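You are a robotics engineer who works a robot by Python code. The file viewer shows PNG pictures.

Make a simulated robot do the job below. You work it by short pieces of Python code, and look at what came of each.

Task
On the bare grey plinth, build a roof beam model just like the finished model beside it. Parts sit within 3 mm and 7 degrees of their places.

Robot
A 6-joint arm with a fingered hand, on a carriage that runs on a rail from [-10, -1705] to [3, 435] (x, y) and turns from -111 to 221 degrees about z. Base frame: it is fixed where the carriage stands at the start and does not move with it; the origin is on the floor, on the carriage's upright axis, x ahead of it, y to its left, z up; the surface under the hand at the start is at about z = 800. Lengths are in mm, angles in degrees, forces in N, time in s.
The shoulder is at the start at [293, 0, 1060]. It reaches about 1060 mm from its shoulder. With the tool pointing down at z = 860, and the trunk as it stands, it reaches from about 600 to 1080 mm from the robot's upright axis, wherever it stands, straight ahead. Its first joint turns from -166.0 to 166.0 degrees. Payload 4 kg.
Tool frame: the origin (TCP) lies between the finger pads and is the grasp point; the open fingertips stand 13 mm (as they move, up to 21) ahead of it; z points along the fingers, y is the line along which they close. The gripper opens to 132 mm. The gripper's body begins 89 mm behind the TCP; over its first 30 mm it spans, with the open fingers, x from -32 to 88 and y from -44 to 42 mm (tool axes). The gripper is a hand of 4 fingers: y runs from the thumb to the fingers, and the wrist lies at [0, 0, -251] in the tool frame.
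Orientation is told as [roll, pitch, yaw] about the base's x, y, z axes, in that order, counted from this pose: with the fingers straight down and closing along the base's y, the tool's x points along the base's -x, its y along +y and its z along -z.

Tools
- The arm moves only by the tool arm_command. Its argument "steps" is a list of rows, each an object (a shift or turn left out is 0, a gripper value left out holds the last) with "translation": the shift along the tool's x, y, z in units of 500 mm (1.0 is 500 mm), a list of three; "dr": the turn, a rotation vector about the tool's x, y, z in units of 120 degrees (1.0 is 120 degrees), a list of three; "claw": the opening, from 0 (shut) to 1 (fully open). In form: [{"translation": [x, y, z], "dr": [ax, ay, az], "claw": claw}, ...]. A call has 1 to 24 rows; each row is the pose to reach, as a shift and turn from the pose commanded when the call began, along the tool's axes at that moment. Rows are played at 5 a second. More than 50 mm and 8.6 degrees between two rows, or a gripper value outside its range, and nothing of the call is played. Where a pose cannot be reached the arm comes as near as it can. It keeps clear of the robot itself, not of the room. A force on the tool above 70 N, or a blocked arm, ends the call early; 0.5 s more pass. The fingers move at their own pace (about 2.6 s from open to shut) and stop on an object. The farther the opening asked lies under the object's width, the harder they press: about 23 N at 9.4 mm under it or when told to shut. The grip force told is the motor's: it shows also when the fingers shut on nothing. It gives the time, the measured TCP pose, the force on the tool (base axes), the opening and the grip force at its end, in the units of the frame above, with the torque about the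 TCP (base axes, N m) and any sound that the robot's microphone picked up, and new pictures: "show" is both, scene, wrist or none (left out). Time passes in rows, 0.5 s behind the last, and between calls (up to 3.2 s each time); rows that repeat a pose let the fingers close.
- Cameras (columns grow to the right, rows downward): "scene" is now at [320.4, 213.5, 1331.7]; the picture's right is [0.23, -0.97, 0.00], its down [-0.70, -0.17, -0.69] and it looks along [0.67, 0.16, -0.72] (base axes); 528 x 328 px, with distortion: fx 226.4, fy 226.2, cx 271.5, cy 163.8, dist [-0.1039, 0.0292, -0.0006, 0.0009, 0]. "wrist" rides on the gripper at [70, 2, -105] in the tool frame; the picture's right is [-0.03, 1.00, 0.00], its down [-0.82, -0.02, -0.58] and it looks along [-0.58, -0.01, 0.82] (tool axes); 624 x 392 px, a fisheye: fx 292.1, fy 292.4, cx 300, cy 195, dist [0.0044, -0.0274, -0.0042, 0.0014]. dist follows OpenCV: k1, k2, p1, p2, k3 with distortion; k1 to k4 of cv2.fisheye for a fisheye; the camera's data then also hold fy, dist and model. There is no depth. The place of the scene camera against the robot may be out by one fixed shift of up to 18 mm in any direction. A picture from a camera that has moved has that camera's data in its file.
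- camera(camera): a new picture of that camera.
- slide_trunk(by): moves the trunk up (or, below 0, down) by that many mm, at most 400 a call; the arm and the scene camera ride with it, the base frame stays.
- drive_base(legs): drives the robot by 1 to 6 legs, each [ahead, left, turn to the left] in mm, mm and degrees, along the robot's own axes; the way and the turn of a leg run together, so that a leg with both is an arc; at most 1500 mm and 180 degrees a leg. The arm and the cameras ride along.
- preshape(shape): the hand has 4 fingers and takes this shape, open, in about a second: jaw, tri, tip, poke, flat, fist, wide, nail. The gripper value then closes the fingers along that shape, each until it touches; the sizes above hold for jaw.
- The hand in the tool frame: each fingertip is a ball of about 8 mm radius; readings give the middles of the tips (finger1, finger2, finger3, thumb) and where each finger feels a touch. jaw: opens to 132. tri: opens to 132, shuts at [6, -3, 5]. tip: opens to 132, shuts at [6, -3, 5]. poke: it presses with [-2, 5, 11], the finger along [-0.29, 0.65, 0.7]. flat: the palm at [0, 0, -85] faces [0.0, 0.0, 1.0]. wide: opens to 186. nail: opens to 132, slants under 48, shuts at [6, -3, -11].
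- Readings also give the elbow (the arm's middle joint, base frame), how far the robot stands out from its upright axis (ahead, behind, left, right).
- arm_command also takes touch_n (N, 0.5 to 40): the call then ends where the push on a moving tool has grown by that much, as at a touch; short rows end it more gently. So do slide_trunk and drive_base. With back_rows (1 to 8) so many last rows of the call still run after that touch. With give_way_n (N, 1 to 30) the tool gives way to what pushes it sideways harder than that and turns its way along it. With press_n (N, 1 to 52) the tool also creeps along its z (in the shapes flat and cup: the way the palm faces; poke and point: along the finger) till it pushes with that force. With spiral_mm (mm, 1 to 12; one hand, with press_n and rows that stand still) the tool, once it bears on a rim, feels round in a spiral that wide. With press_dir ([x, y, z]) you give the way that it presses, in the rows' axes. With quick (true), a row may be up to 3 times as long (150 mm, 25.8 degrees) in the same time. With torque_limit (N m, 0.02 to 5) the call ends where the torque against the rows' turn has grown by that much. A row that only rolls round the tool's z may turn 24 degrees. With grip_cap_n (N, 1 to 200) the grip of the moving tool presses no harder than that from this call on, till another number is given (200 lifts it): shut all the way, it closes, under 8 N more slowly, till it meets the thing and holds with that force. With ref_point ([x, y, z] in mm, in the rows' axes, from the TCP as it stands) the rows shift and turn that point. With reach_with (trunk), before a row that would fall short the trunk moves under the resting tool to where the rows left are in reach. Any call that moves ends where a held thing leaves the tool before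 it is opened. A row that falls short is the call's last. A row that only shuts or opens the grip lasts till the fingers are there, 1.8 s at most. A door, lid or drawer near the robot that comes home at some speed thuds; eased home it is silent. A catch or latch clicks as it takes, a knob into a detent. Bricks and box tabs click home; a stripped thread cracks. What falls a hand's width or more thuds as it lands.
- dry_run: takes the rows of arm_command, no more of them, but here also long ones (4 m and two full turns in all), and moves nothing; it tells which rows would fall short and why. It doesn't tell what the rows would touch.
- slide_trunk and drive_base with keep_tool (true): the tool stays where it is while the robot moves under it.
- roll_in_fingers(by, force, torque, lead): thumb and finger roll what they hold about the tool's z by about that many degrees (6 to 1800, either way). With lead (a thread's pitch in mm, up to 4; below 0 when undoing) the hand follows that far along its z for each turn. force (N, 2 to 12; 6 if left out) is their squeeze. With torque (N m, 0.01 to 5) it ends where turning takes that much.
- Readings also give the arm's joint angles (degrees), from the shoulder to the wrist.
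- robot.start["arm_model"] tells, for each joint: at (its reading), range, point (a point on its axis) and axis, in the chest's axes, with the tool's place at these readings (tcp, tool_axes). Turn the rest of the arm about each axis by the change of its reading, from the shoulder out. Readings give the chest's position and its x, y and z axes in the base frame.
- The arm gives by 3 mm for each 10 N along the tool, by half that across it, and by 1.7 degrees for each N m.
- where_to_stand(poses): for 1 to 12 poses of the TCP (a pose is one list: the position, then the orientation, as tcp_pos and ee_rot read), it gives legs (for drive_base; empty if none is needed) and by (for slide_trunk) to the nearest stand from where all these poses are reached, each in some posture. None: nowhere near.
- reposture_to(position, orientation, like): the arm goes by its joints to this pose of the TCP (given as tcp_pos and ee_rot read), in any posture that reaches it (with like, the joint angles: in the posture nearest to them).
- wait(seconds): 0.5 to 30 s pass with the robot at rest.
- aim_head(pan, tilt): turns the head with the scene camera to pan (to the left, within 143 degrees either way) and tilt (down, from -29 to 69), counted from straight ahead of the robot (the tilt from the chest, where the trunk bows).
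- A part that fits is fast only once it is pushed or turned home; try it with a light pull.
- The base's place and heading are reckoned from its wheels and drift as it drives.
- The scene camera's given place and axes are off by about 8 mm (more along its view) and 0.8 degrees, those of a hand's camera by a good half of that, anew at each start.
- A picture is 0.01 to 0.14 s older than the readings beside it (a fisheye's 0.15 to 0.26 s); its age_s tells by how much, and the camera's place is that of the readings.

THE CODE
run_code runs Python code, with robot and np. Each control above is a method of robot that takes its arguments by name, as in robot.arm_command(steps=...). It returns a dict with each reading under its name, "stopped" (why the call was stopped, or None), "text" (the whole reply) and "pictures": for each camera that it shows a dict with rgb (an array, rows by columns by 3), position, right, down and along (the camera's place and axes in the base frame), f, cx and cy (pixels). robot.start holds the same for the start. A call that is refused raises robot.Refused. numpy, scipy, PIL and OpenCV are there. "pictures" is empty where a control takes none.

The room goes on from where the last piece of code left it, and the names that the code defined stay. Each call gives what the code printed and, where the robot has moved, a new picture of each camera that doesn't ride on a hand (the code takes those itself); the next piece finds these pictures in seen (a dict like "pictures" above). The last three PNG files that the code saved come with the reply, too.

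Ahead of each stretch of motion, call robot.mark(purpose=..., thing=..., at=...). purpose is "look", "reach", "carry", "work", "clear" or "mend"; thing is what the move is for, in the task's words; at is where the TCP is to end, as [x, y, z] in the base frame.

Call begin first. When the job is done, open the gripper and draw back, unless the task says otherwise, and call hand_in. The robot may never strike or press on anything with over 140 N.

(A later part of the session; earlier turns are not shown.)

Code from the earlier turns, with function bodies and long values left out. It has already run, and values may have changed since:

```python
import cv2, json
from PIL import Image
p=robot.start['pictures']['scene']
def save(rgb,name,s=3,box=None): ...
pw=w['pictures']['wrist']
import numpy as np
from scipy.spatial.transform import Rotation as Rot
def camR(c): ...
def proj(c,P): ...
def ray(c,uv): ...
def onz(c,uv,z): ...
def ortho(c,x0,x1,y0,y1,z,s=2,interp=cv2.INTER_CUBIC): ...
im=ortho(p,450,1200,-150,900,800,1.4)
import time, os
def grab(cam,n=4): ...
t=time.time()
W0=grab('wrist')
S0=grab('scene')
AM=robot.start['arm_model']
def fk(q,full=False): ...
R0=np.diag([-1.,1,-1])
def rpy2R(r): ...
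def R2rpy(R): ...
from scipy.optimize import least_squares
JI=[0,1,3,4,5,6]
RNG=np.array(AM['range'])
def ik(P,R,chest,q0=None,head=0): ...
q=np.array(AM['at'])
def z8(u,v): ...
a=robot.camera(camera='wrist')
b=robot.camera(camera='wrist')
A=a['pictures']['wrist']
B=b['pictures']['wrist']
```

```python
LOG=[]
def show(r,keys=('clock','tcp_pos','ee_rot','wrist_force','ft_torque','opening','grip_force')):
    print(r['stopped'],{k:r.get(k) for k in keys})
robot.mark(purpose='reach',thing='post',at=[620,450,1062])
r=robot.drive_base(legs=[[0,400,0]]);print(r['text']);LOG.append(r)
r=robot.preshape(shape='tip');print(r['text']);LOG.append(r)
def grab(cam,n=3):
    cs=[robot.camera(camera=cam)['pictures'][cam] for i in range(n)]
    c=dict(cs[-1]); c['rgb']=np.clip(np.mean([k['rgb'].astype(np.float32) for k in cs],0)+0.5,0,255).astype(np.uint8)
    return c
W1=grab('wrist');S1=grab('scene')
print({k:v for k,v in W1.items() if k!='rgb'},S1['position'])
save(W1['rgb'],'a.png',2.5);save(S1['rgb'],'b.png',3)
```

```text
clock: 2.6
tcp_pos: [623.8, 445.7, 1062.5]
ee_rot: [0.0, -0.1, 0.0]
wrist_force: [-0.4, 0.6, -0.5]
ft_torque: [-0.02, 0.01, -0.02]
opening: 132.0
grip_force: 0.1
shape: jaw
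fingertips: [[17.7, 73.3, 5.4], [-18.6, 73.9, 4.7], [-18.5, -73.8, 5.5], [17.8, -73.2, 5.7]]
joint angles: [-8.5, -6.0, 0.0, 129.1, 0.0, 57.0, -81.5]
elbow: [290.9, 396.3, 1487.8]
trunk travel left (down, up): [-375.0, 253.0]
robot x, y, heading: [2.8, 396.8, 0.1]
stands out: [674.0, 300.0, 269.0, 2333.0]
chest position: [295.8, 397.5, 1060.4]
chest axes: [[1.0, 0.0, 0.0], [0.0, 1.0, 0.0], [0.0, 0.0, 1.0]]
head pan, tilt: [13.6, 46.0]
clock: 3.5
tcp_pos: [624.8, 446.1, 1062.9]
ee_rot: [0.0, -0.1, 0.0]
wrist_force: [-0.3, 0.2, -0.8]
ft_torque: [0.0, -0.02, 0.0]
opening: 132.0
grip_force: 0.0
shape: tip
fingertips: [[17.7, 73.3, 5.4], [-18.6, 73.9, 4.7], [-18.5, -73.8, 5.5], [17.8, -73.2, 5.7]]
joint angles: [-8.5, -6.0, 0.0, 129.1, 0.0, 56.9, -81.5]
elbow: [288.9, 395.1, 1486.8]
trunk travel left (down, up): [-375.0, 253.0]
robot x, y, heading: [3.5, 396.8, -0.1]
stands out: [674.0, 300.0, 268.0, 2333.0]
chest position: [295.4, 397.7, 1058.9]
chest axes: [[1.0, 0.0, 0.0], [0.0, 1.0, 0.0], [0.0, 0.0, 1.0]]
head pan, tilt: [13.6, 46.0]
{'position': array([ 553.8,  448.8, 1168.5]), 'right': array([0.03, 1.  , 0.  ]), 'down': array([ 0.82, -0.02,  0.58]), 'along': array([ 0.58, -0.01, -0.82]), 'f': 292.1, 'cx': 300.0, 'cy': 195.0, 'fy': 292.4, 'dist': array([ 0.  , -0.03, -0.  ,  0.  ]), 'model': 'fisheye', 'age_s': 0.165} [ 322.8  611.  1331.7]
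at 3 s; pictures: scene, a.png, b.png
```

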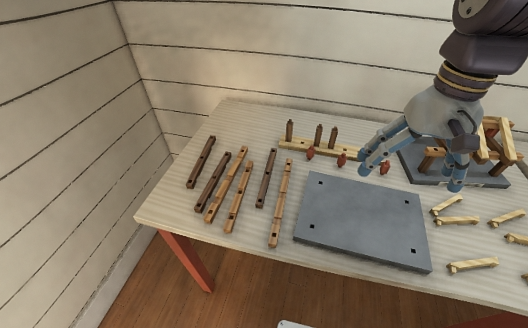

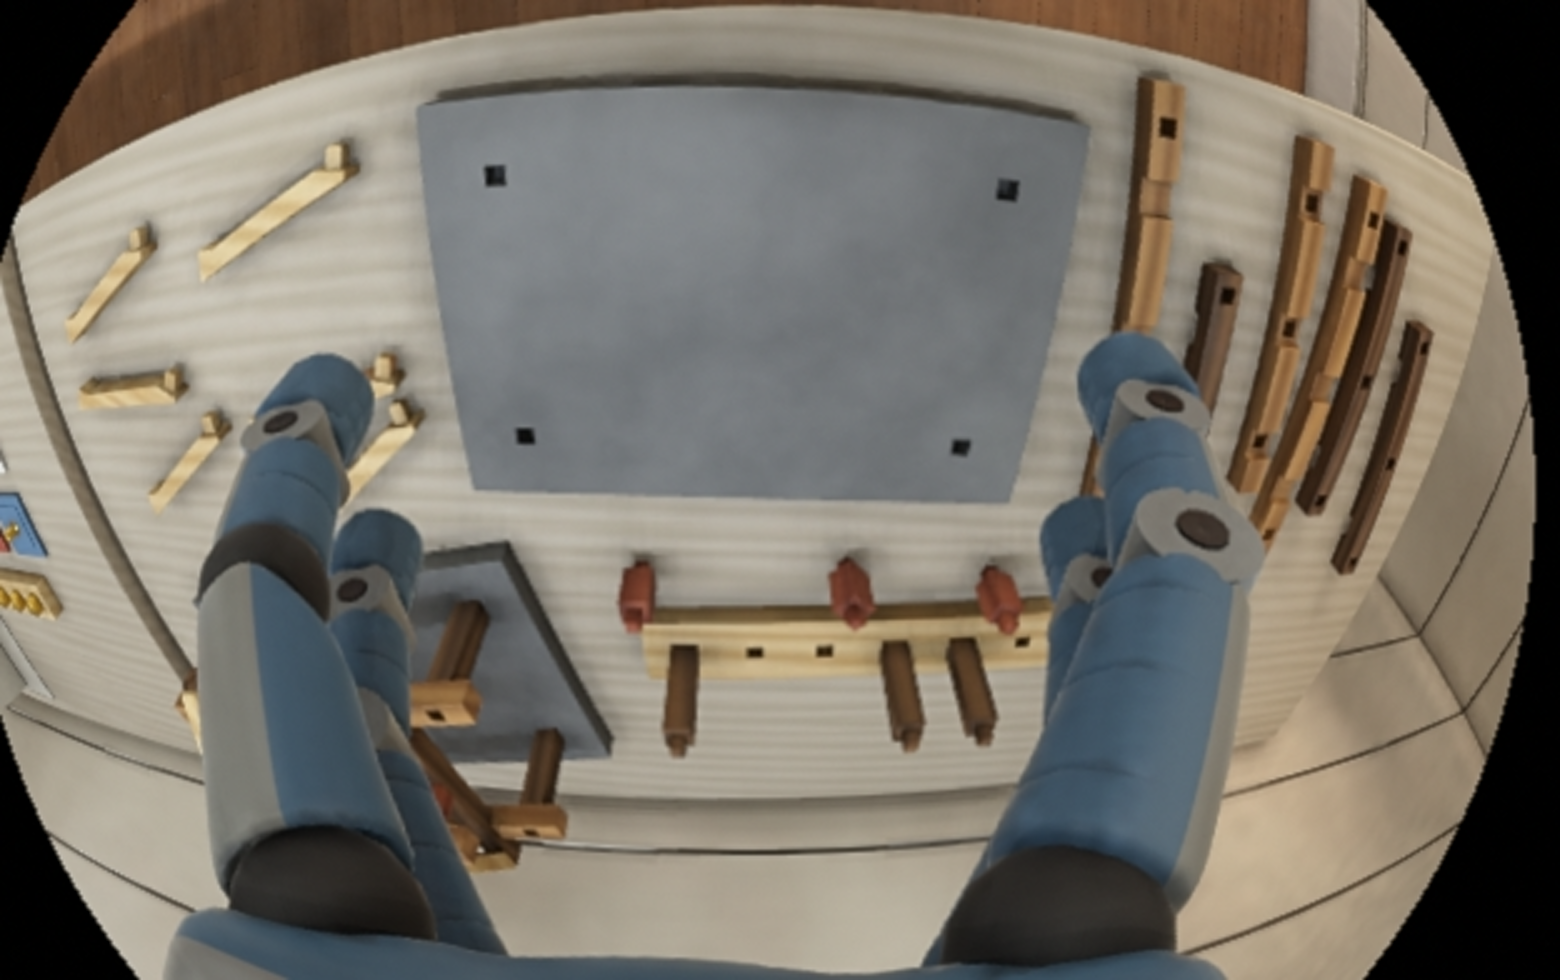

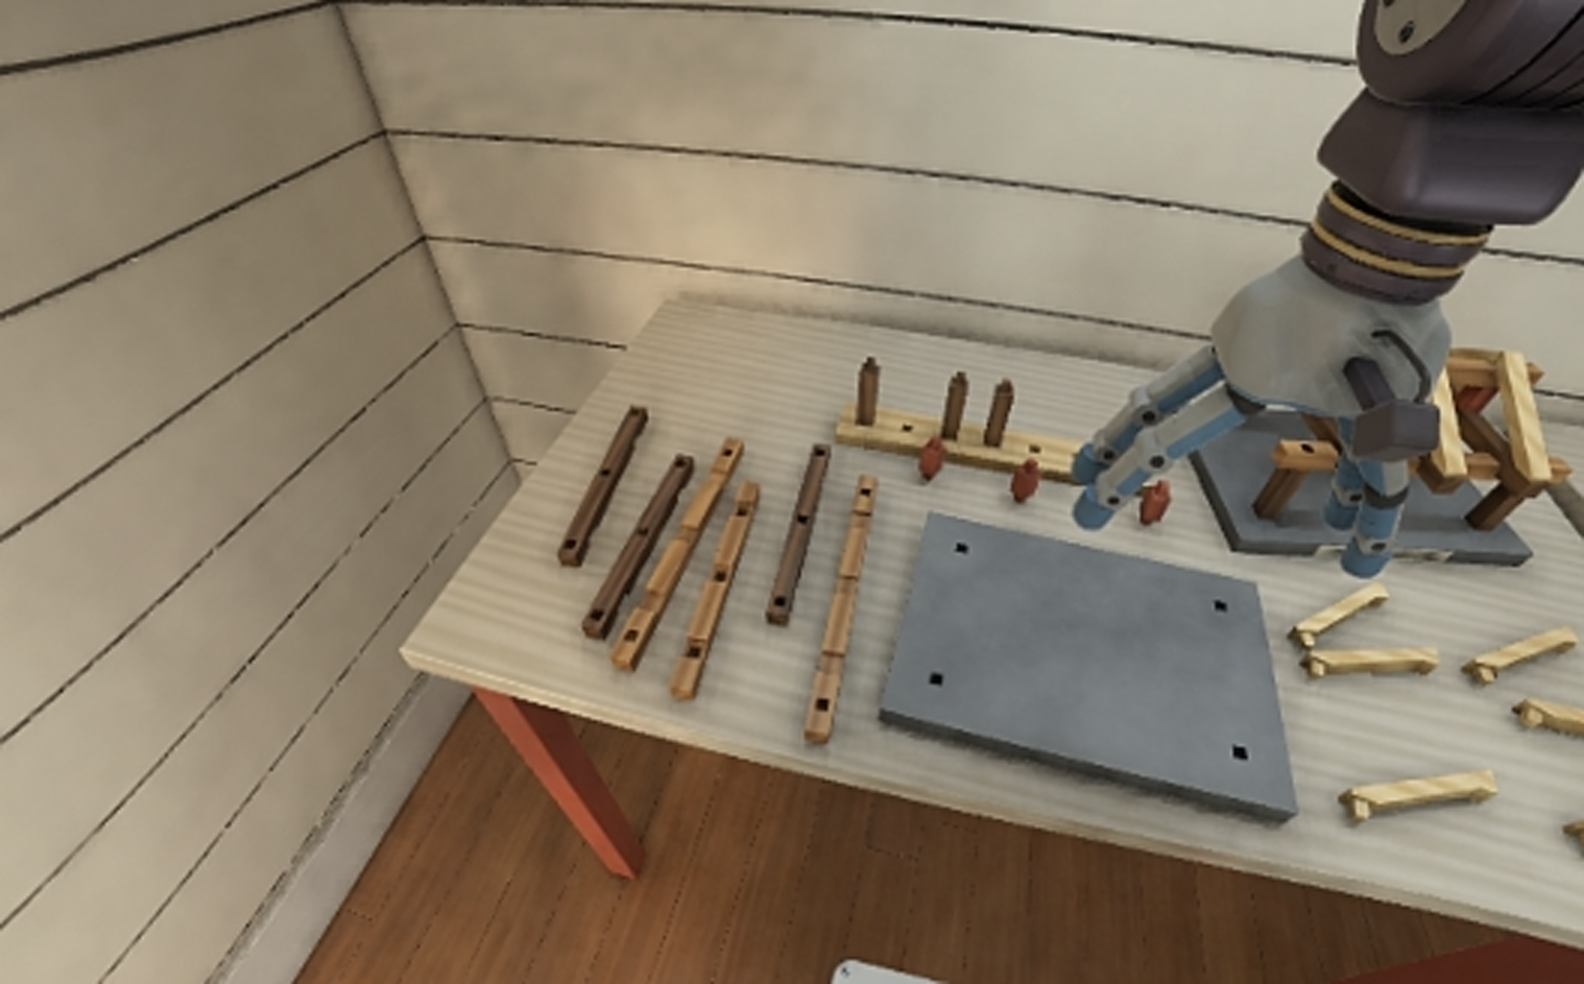

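```python
from scipy.spatial.transform import Slerp
ST={'P':np.array([624.1,446.4,1062.8]),'R':R0.copy(),'claw':1.0}
def yawR(yaw,pitch=0,roll=0): return rpy2R([roll,pitch,yaw])
def row(P,R,claw=None):
    d={'translation':(ST['R'].T@(np.array(P)-ST['P'])/500).tolist(),'dr':(np.degrees(Rot.from_matrix(ST['R'].T@R).as_rotvec())/120).tolist()}
    if claw is not None: d['claw']=float(claw)
    return d
def path(wps,v=40,w=7.5,blend=25,ease=True,nmin=1):
    """wps: list of (P,R); smooth path from the commanded pose, corners rounded"""
    Ps=[ST['P']]+[np.array(k[0],float) for k in wps];Rs=[ST['R']]+[k[1] for k in wps]
    dP=[];dR=[]
    for i in range(len(Ps)-1):
        ang=np.degrees(Rot.from_matrix(Rs[i].T@Rs[i+1]).magnitude());L=max(np.linalg.norm(Ps[i+1]-Ps[i]),ang*v/w,0.01)
        n=max(2,int(L*2));s=np.arange(n)/n
        dP.append(Ps[i]+s[:,None]*(Ps[i+1]-Ps[i]));dR.append(Slerp([0,1],Rot.from_matrix([Rs[i],Rs[i+1]]))(s).as_quat())
    dP=np.vstack(dP+[Ps[-1][None]]);dR=np.vstack(dR+[Rot.from_matrix(Rs[-1]).as_quat()[None]])
    for i in range(1,len(dR)):
        if dR[i]@dR[i-1]<0: dR[i]*=-1
    N=len(dP);k=int(blend*2)
    if k>0 and len(wps)>1:
        oP=dP.copy();oR=dR.copy()
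        for i in range(N):
            h=min(k,i,N-1-i);dP[i]=oP[i-h:i+h+1].mean(0);dR[i]=oR[i-h:i+h+1].mean(0)
    L=N/2
    if ease:
        n=max(nmin,int(np.ceil(L/v+1.6)) if L>8 else 1+(L>2)); wt=np.minimum(1,np.minimum((np.arange(n)+.8)/2,(n-np.arange(n)-.3)/2)); 
        while L*wt.max()/wt.sum()>v*1.08:
            n+=1; wt=np.minimum(1,np.minimum((np.arange(n)+.8)/2,(n-np.arange(n)-.3)/2))
        s=np.cumsum(wt)/wt.sum()
    else:
        n=max(nmin,int(np.ceil(L/v)));s=np.arange(1,n+1)/n
    idx=np.round(s*(N-1)).astype(int)
    return [(dP[i],Rot.from_quat(dR[i]).as_matrix()) for i in idx]
def play(poses,claw=None,claw_from=0,**kw):
    rows=[row(P,R,(claw if i>=claw_from else None)) for i,(P,R) in enumerate(poses)]
    r=robot.arm_command(steps=rows,**kw)
    r['cmd0']=(ST['P'].copy(),ST['R'].copy());r['cmd']=poses[-1];LOG.append(r)
    if claw is not None: ST['claw']=claw
    ST['P']=np.array(poses[-1][0],float);ST['R']=poses[-1][1]
    return r
def dry(poses): return robot.dry_run(steps=[row(P,R) for P,R in poses])
np.set_printoptions(precision=4);print(camR(W0),camR(W1));np.set_printoptions(precision=2)
d=dry([([850,549,1000],R0),([935,549,890],R0),([604,327,900],R0),([780,959,815],yawR(0)),([610,452,915],yawR(90)),([500,452,915],yawR(90))]);print(d)
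```

```text
[[ 0.0263  0.9997  0.0003]
 [ 0.8161 -0.0216  0.5774]
 [ 0.5773 -0.0149 -0.8164]] [[ 0.0256  0.9997  0.0012]
 [ 0.8159 -0.0217  0.5776]
 [ 0.5775 -0.0138 -0.8163]]
{'stopped': None, 'text': 'would fall short: row 6 (row 6: joint 3 at its end (1 is at the shoulder); short by 80.0 mm and 0.0 degrees; the last pose is in reach with the trunk moved by -150.0 mm; with reach_with the robot looks for a place from which the rows are in reach)\nfingertips at the last pose, as now bent (base frame): [[426.0, 434.0, 910.0], [426.0, 470.0, 910.0], [574.0, 470.0, 910.0], [574.0, 434.0, 910.0]]', 'would fall short': 'row 6 (row 6: joint 3 at its end (1 is at the shoulder); short by 80.0 mm and 0.0 degrees; the last pose is in reach with the trunk moved by -150.0 mm; with reach_with the robot looks for a place from which the rows are in reach)', 'fingertips at the last pose, as now bent (base frame)': [[426.0, 434.0, 910.0], [426.0, 470.0, 910.0], [574.0, 470.0, 910.0], [574.0, 434.0, 910.0]], 'pictures': {}}
at 3 s; pictures: scene
```

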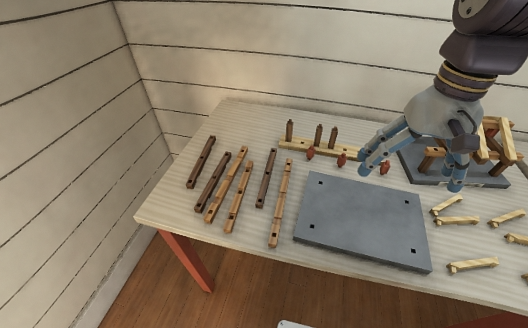

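```python
VIEWS=[]
def snap(r=None,n=3,tag=''):
    c=grab('wrist',n);c['P']=ST['P'].copy();c['R']=ST['R'].copy();c['r']=r if r is not None else LOG[-1];c['tag']=tag;VIEWS.append(c);return c
W1.update(P=ST['P'].copy(),R=ST['R'].copy(),r=LOG[-1],tag='w1');VIEWS.append(W1)
robot.mark(purpose='reach',thing='post',at=[936,698,885])
r=play(path([([815,600,985],R0)],v=30),claw=0.3);print(r['text'])
c=snap();print(c['position'],camR(c))
r2=robot.camera(camera='scene')
save(c['rgb'],'a.png',2.5);save(r2['pictures']['scene']['rgb'],'b.png',6,(230,20,430,200))
```

```text
clock: 6.1
tcp_pos: [815.0, 599.0, 985.8]
ee_rot: [0.0, 0.0, 0.0]
wrist_force: [0.3, 0.2, -0.9]
ft_torque: [-0.02, 0.0, -0.02]
opening: 39.6
grip_force: 0.0
shape: tip
fingertips: [[18.1, 26.7, 4.7], [-18.2, 27.0, 4.5], [-18.7, -27.5, 5.0], [18.1, -26.5, 4.5]]
joint angles: [-21.3, 26.9, 0.0, 98.1, 0.0, 55.0, -68.7]
elbow: [510.9, 478.2, 1417.6]
joints allow a turn about the tool's z of: [240.0, -100.0]
trunk travel left (down, up): [-375.0, 253.0]
robot x, y, heading: [3.5, 396.8, -0.1]
stands out: [872.0, 300.0, 268.0, 2333.0]
chest position: [295.4, 397.7, 1059.0]
chest axes: [[1.0, 0.0, 0.0001], [0.0, 1.0, 0.0], [-0.0001, 0.0, 1.0]]
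head pan, tilt: [13.6, 46.0]
[ 746.2  602.4 1090.4] [[ 0.03  1.   -0.  ]
 [ 0.82 -0.02  0.58]
 [ 0.58 -0.02 -0.82]]
at 6 s; pictures: scene, a.png, b.png
```

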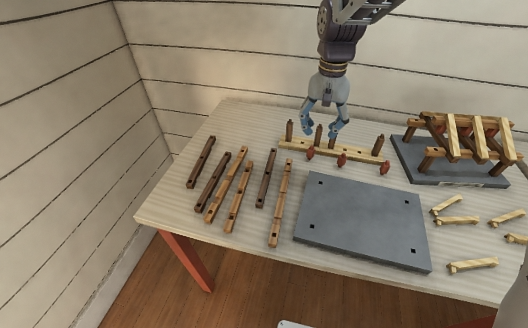

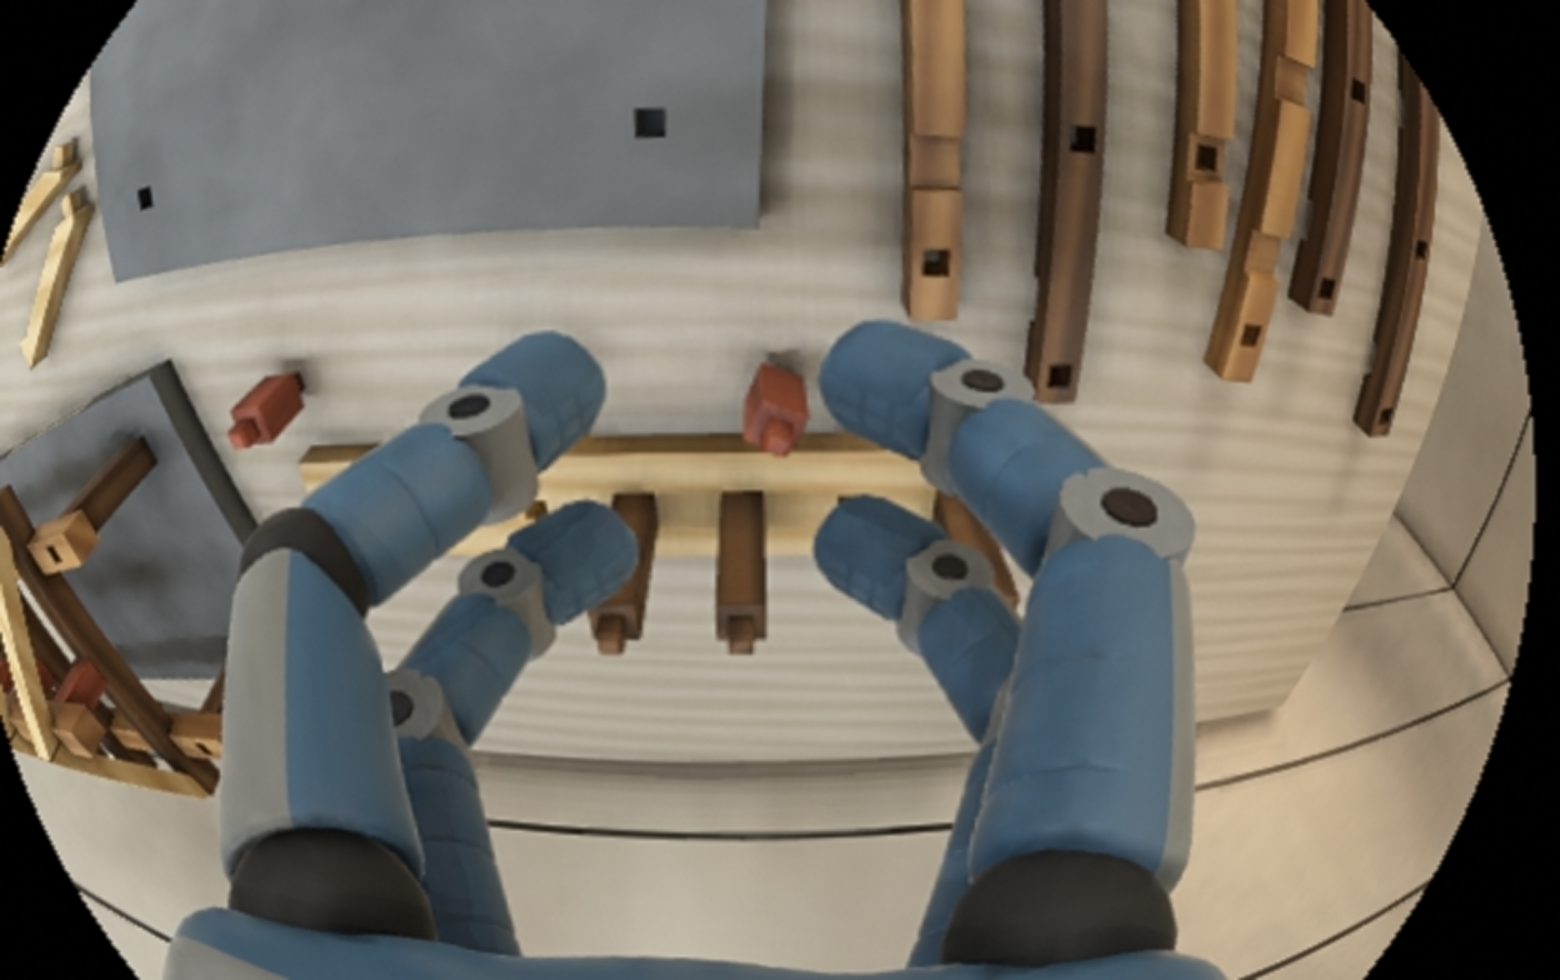

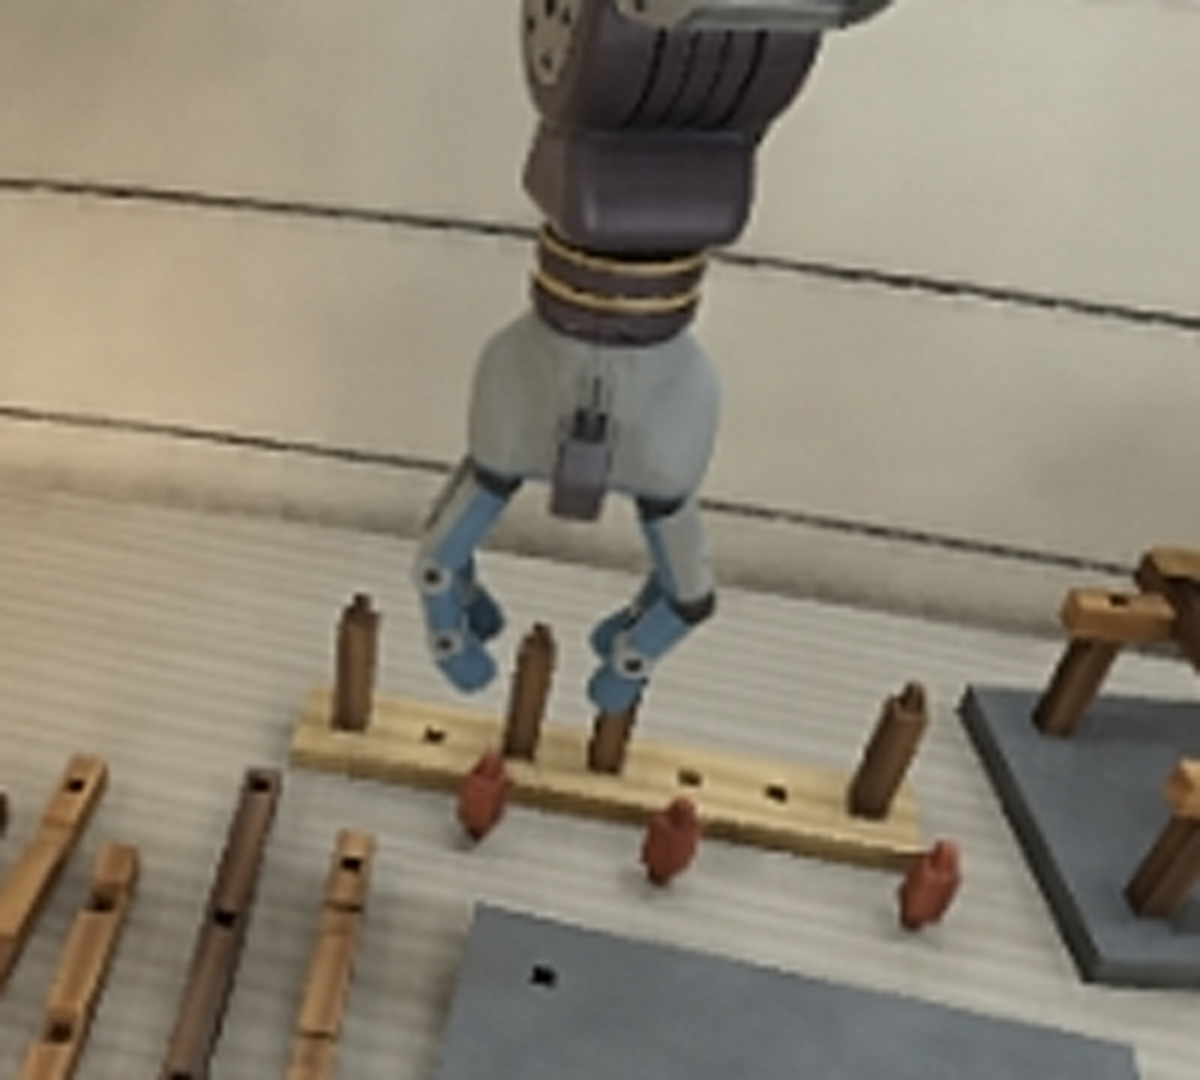

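```python
W2=c;S2=r2['pictures']['scene']
def tri(obs):
    A=np.zeros((3,3));b=np.zeros(3);L=[]
    for c,uv in obs:
        d=ray(c,uv)[0];o=np.array(c['position']);M=np.eye(3)-np.outer(d,d);A+=M;b+=M@o;L.append((M,o))
    P=np.linalg.solve(A,b);return P,[round(float(np.linalg.norm(M@(P-o))),1) for M,o in L]
def px(u,v,s,o=(0,0)): return (o[0]+(u+.5)/s-.5,o[1]+(v+.5)/s-.5)
a=lambda u,v:(W1,px(u,v,2.5));b=lambda u,v:(W2,px(u,v,2.5));w0=lambda u,v:(W0,px(u,v,2))
s0=lambda u,v:(S0,px(u,v,3));s1=lambda u,v:(S1,px(u,v,3))
for n,o in dict(BL=[a(960,447),b(650,122),w0(1122,361)],BR=[a(525,436),b(145,198)],FR=[a(495,175),w0(995,162)],FL=[a(1007,189),w0(1167,226)],
  cBL=[a(1010,502),b(758,227)],cBR=[a(474,490),b(117,282)],tie2far=[a(1319,502),b(1326,289)],tie1mid=[a(1390,464),b(1421,249)],ridgefar=[a(1260,441),b(1206,157)],
  post599top=[a(985,738),b(741,642)],post549top=[a(911,742),b(611,641)],king611top=[a(1008,625),b(779,441)],king374top=[a(634,624),b(241,437)],
  mplatehole=[a(435,714),b(55,553)],mplatehole2=[a(530,832),b(205,748)]).items(): print(n,*tri(o))
Rm=np.mean([camR(k)@k['R'] for k in (W1,W2)]+[camR(W0)@R0],0);U,_,Vt=np.linalg.svd(Rm);Rm=U@Vt;tm=np.array([70,2,-105.]);print(Rm)
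ct=dict(W2);ct.update(position=tm,right=Rm[0],down=Rm[1],along=Rm[2])
def onx(c,uv,x): r=ray(c,uv)[0];o=np.array(c['position']);return o+r*(x-o[0])/r[0]
for n,uv,x in [('dip',(982,380),28),('pip',(1130,507),29),('dipfar',(950,567),-8),('dipT',(468,406),28),('dipTfar',(498,573),-8),('pipTfar',(400,707),-7),('tip1',(875,377),18),('tipT',(549,386),18),('tip2',(858,543),-18),('tip3',(592,547),-18)]: print(n,onx(ct,px(*uv,2.5),x))
print(proj(ct,np.array([[18,27.3,4.8],[-18,27.3,4.8],[-18,-27.3,4.8],[18,-27.3,4.8]]))*2.5+.75)
save(W2['rgb'],'a.png',12,(220,130,340,270));save(W2['rgb'],'b.png',10,(0,130,130,330))
```

```text
BL [775.57 565.01 819.42] [0.7, 0.5, 1.2]
BR [761.   313.52 819.14] [0.4, 0.4]
FR [611.52 322.59 819.26] [1.3, 1.3]
FL [625.51 574.18 818.56] [1.5, 1.5]
cBL [817.45 603.72 817.38] [0.8, 0.8]
cBR [799.11 271.21 817.45] [0.2, 0.2]
tie2far [827.09 881.88 816.57] [0.6, 0.6]
tie1mid [791.85 958.39 817.21] [0.6, 0.6]
ridgefar [776.52 795.44 810.02] [0.3, 0.3]
post599top [951.48 593.69 899.38] [0.8, 0.8]
post549top [951.7  543.11 898.06] [1.1, 1.1]
king611top [893.85 609.51 849.6 ] [0.2, 0.2]
king374top [878.28 367.94 853.88] [0.5, 0.5]
mplatehole [902.02 242.56 913.55] [0.4, 0.4]
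mplatehole2 [1053.46  266.67  912.72] [0.4, 0.4]
[[-0.03  1.   -0.  ]
 [-0.82 -0.02 -0.58]
 [-0.58 -0.01  0.82]]
dip [ 28.    31.13 -22.19]
pip [ 29.    39.14 -51.63]
dipfar [ -8.    32.49 -17.99]
dipT [ 28.   -35.75 -25.73]
dipTfar [ -8.   -42.4  -17.63]
pipTfar [ -7.   -49.64 -47.78]
tip1 [18.   20.48 -1.44]
tipT [ 18.   -32.2   -1.35]
tip2 [-18.    20.06   0.89]
tip3 [-18.   -30.79   1.14]
[[909.41 360.23]
 [892.39 529.14]
 [612.41 534.84]
 [585.11 367.97]]
at 6 s; pictures: a.png, b.png
```

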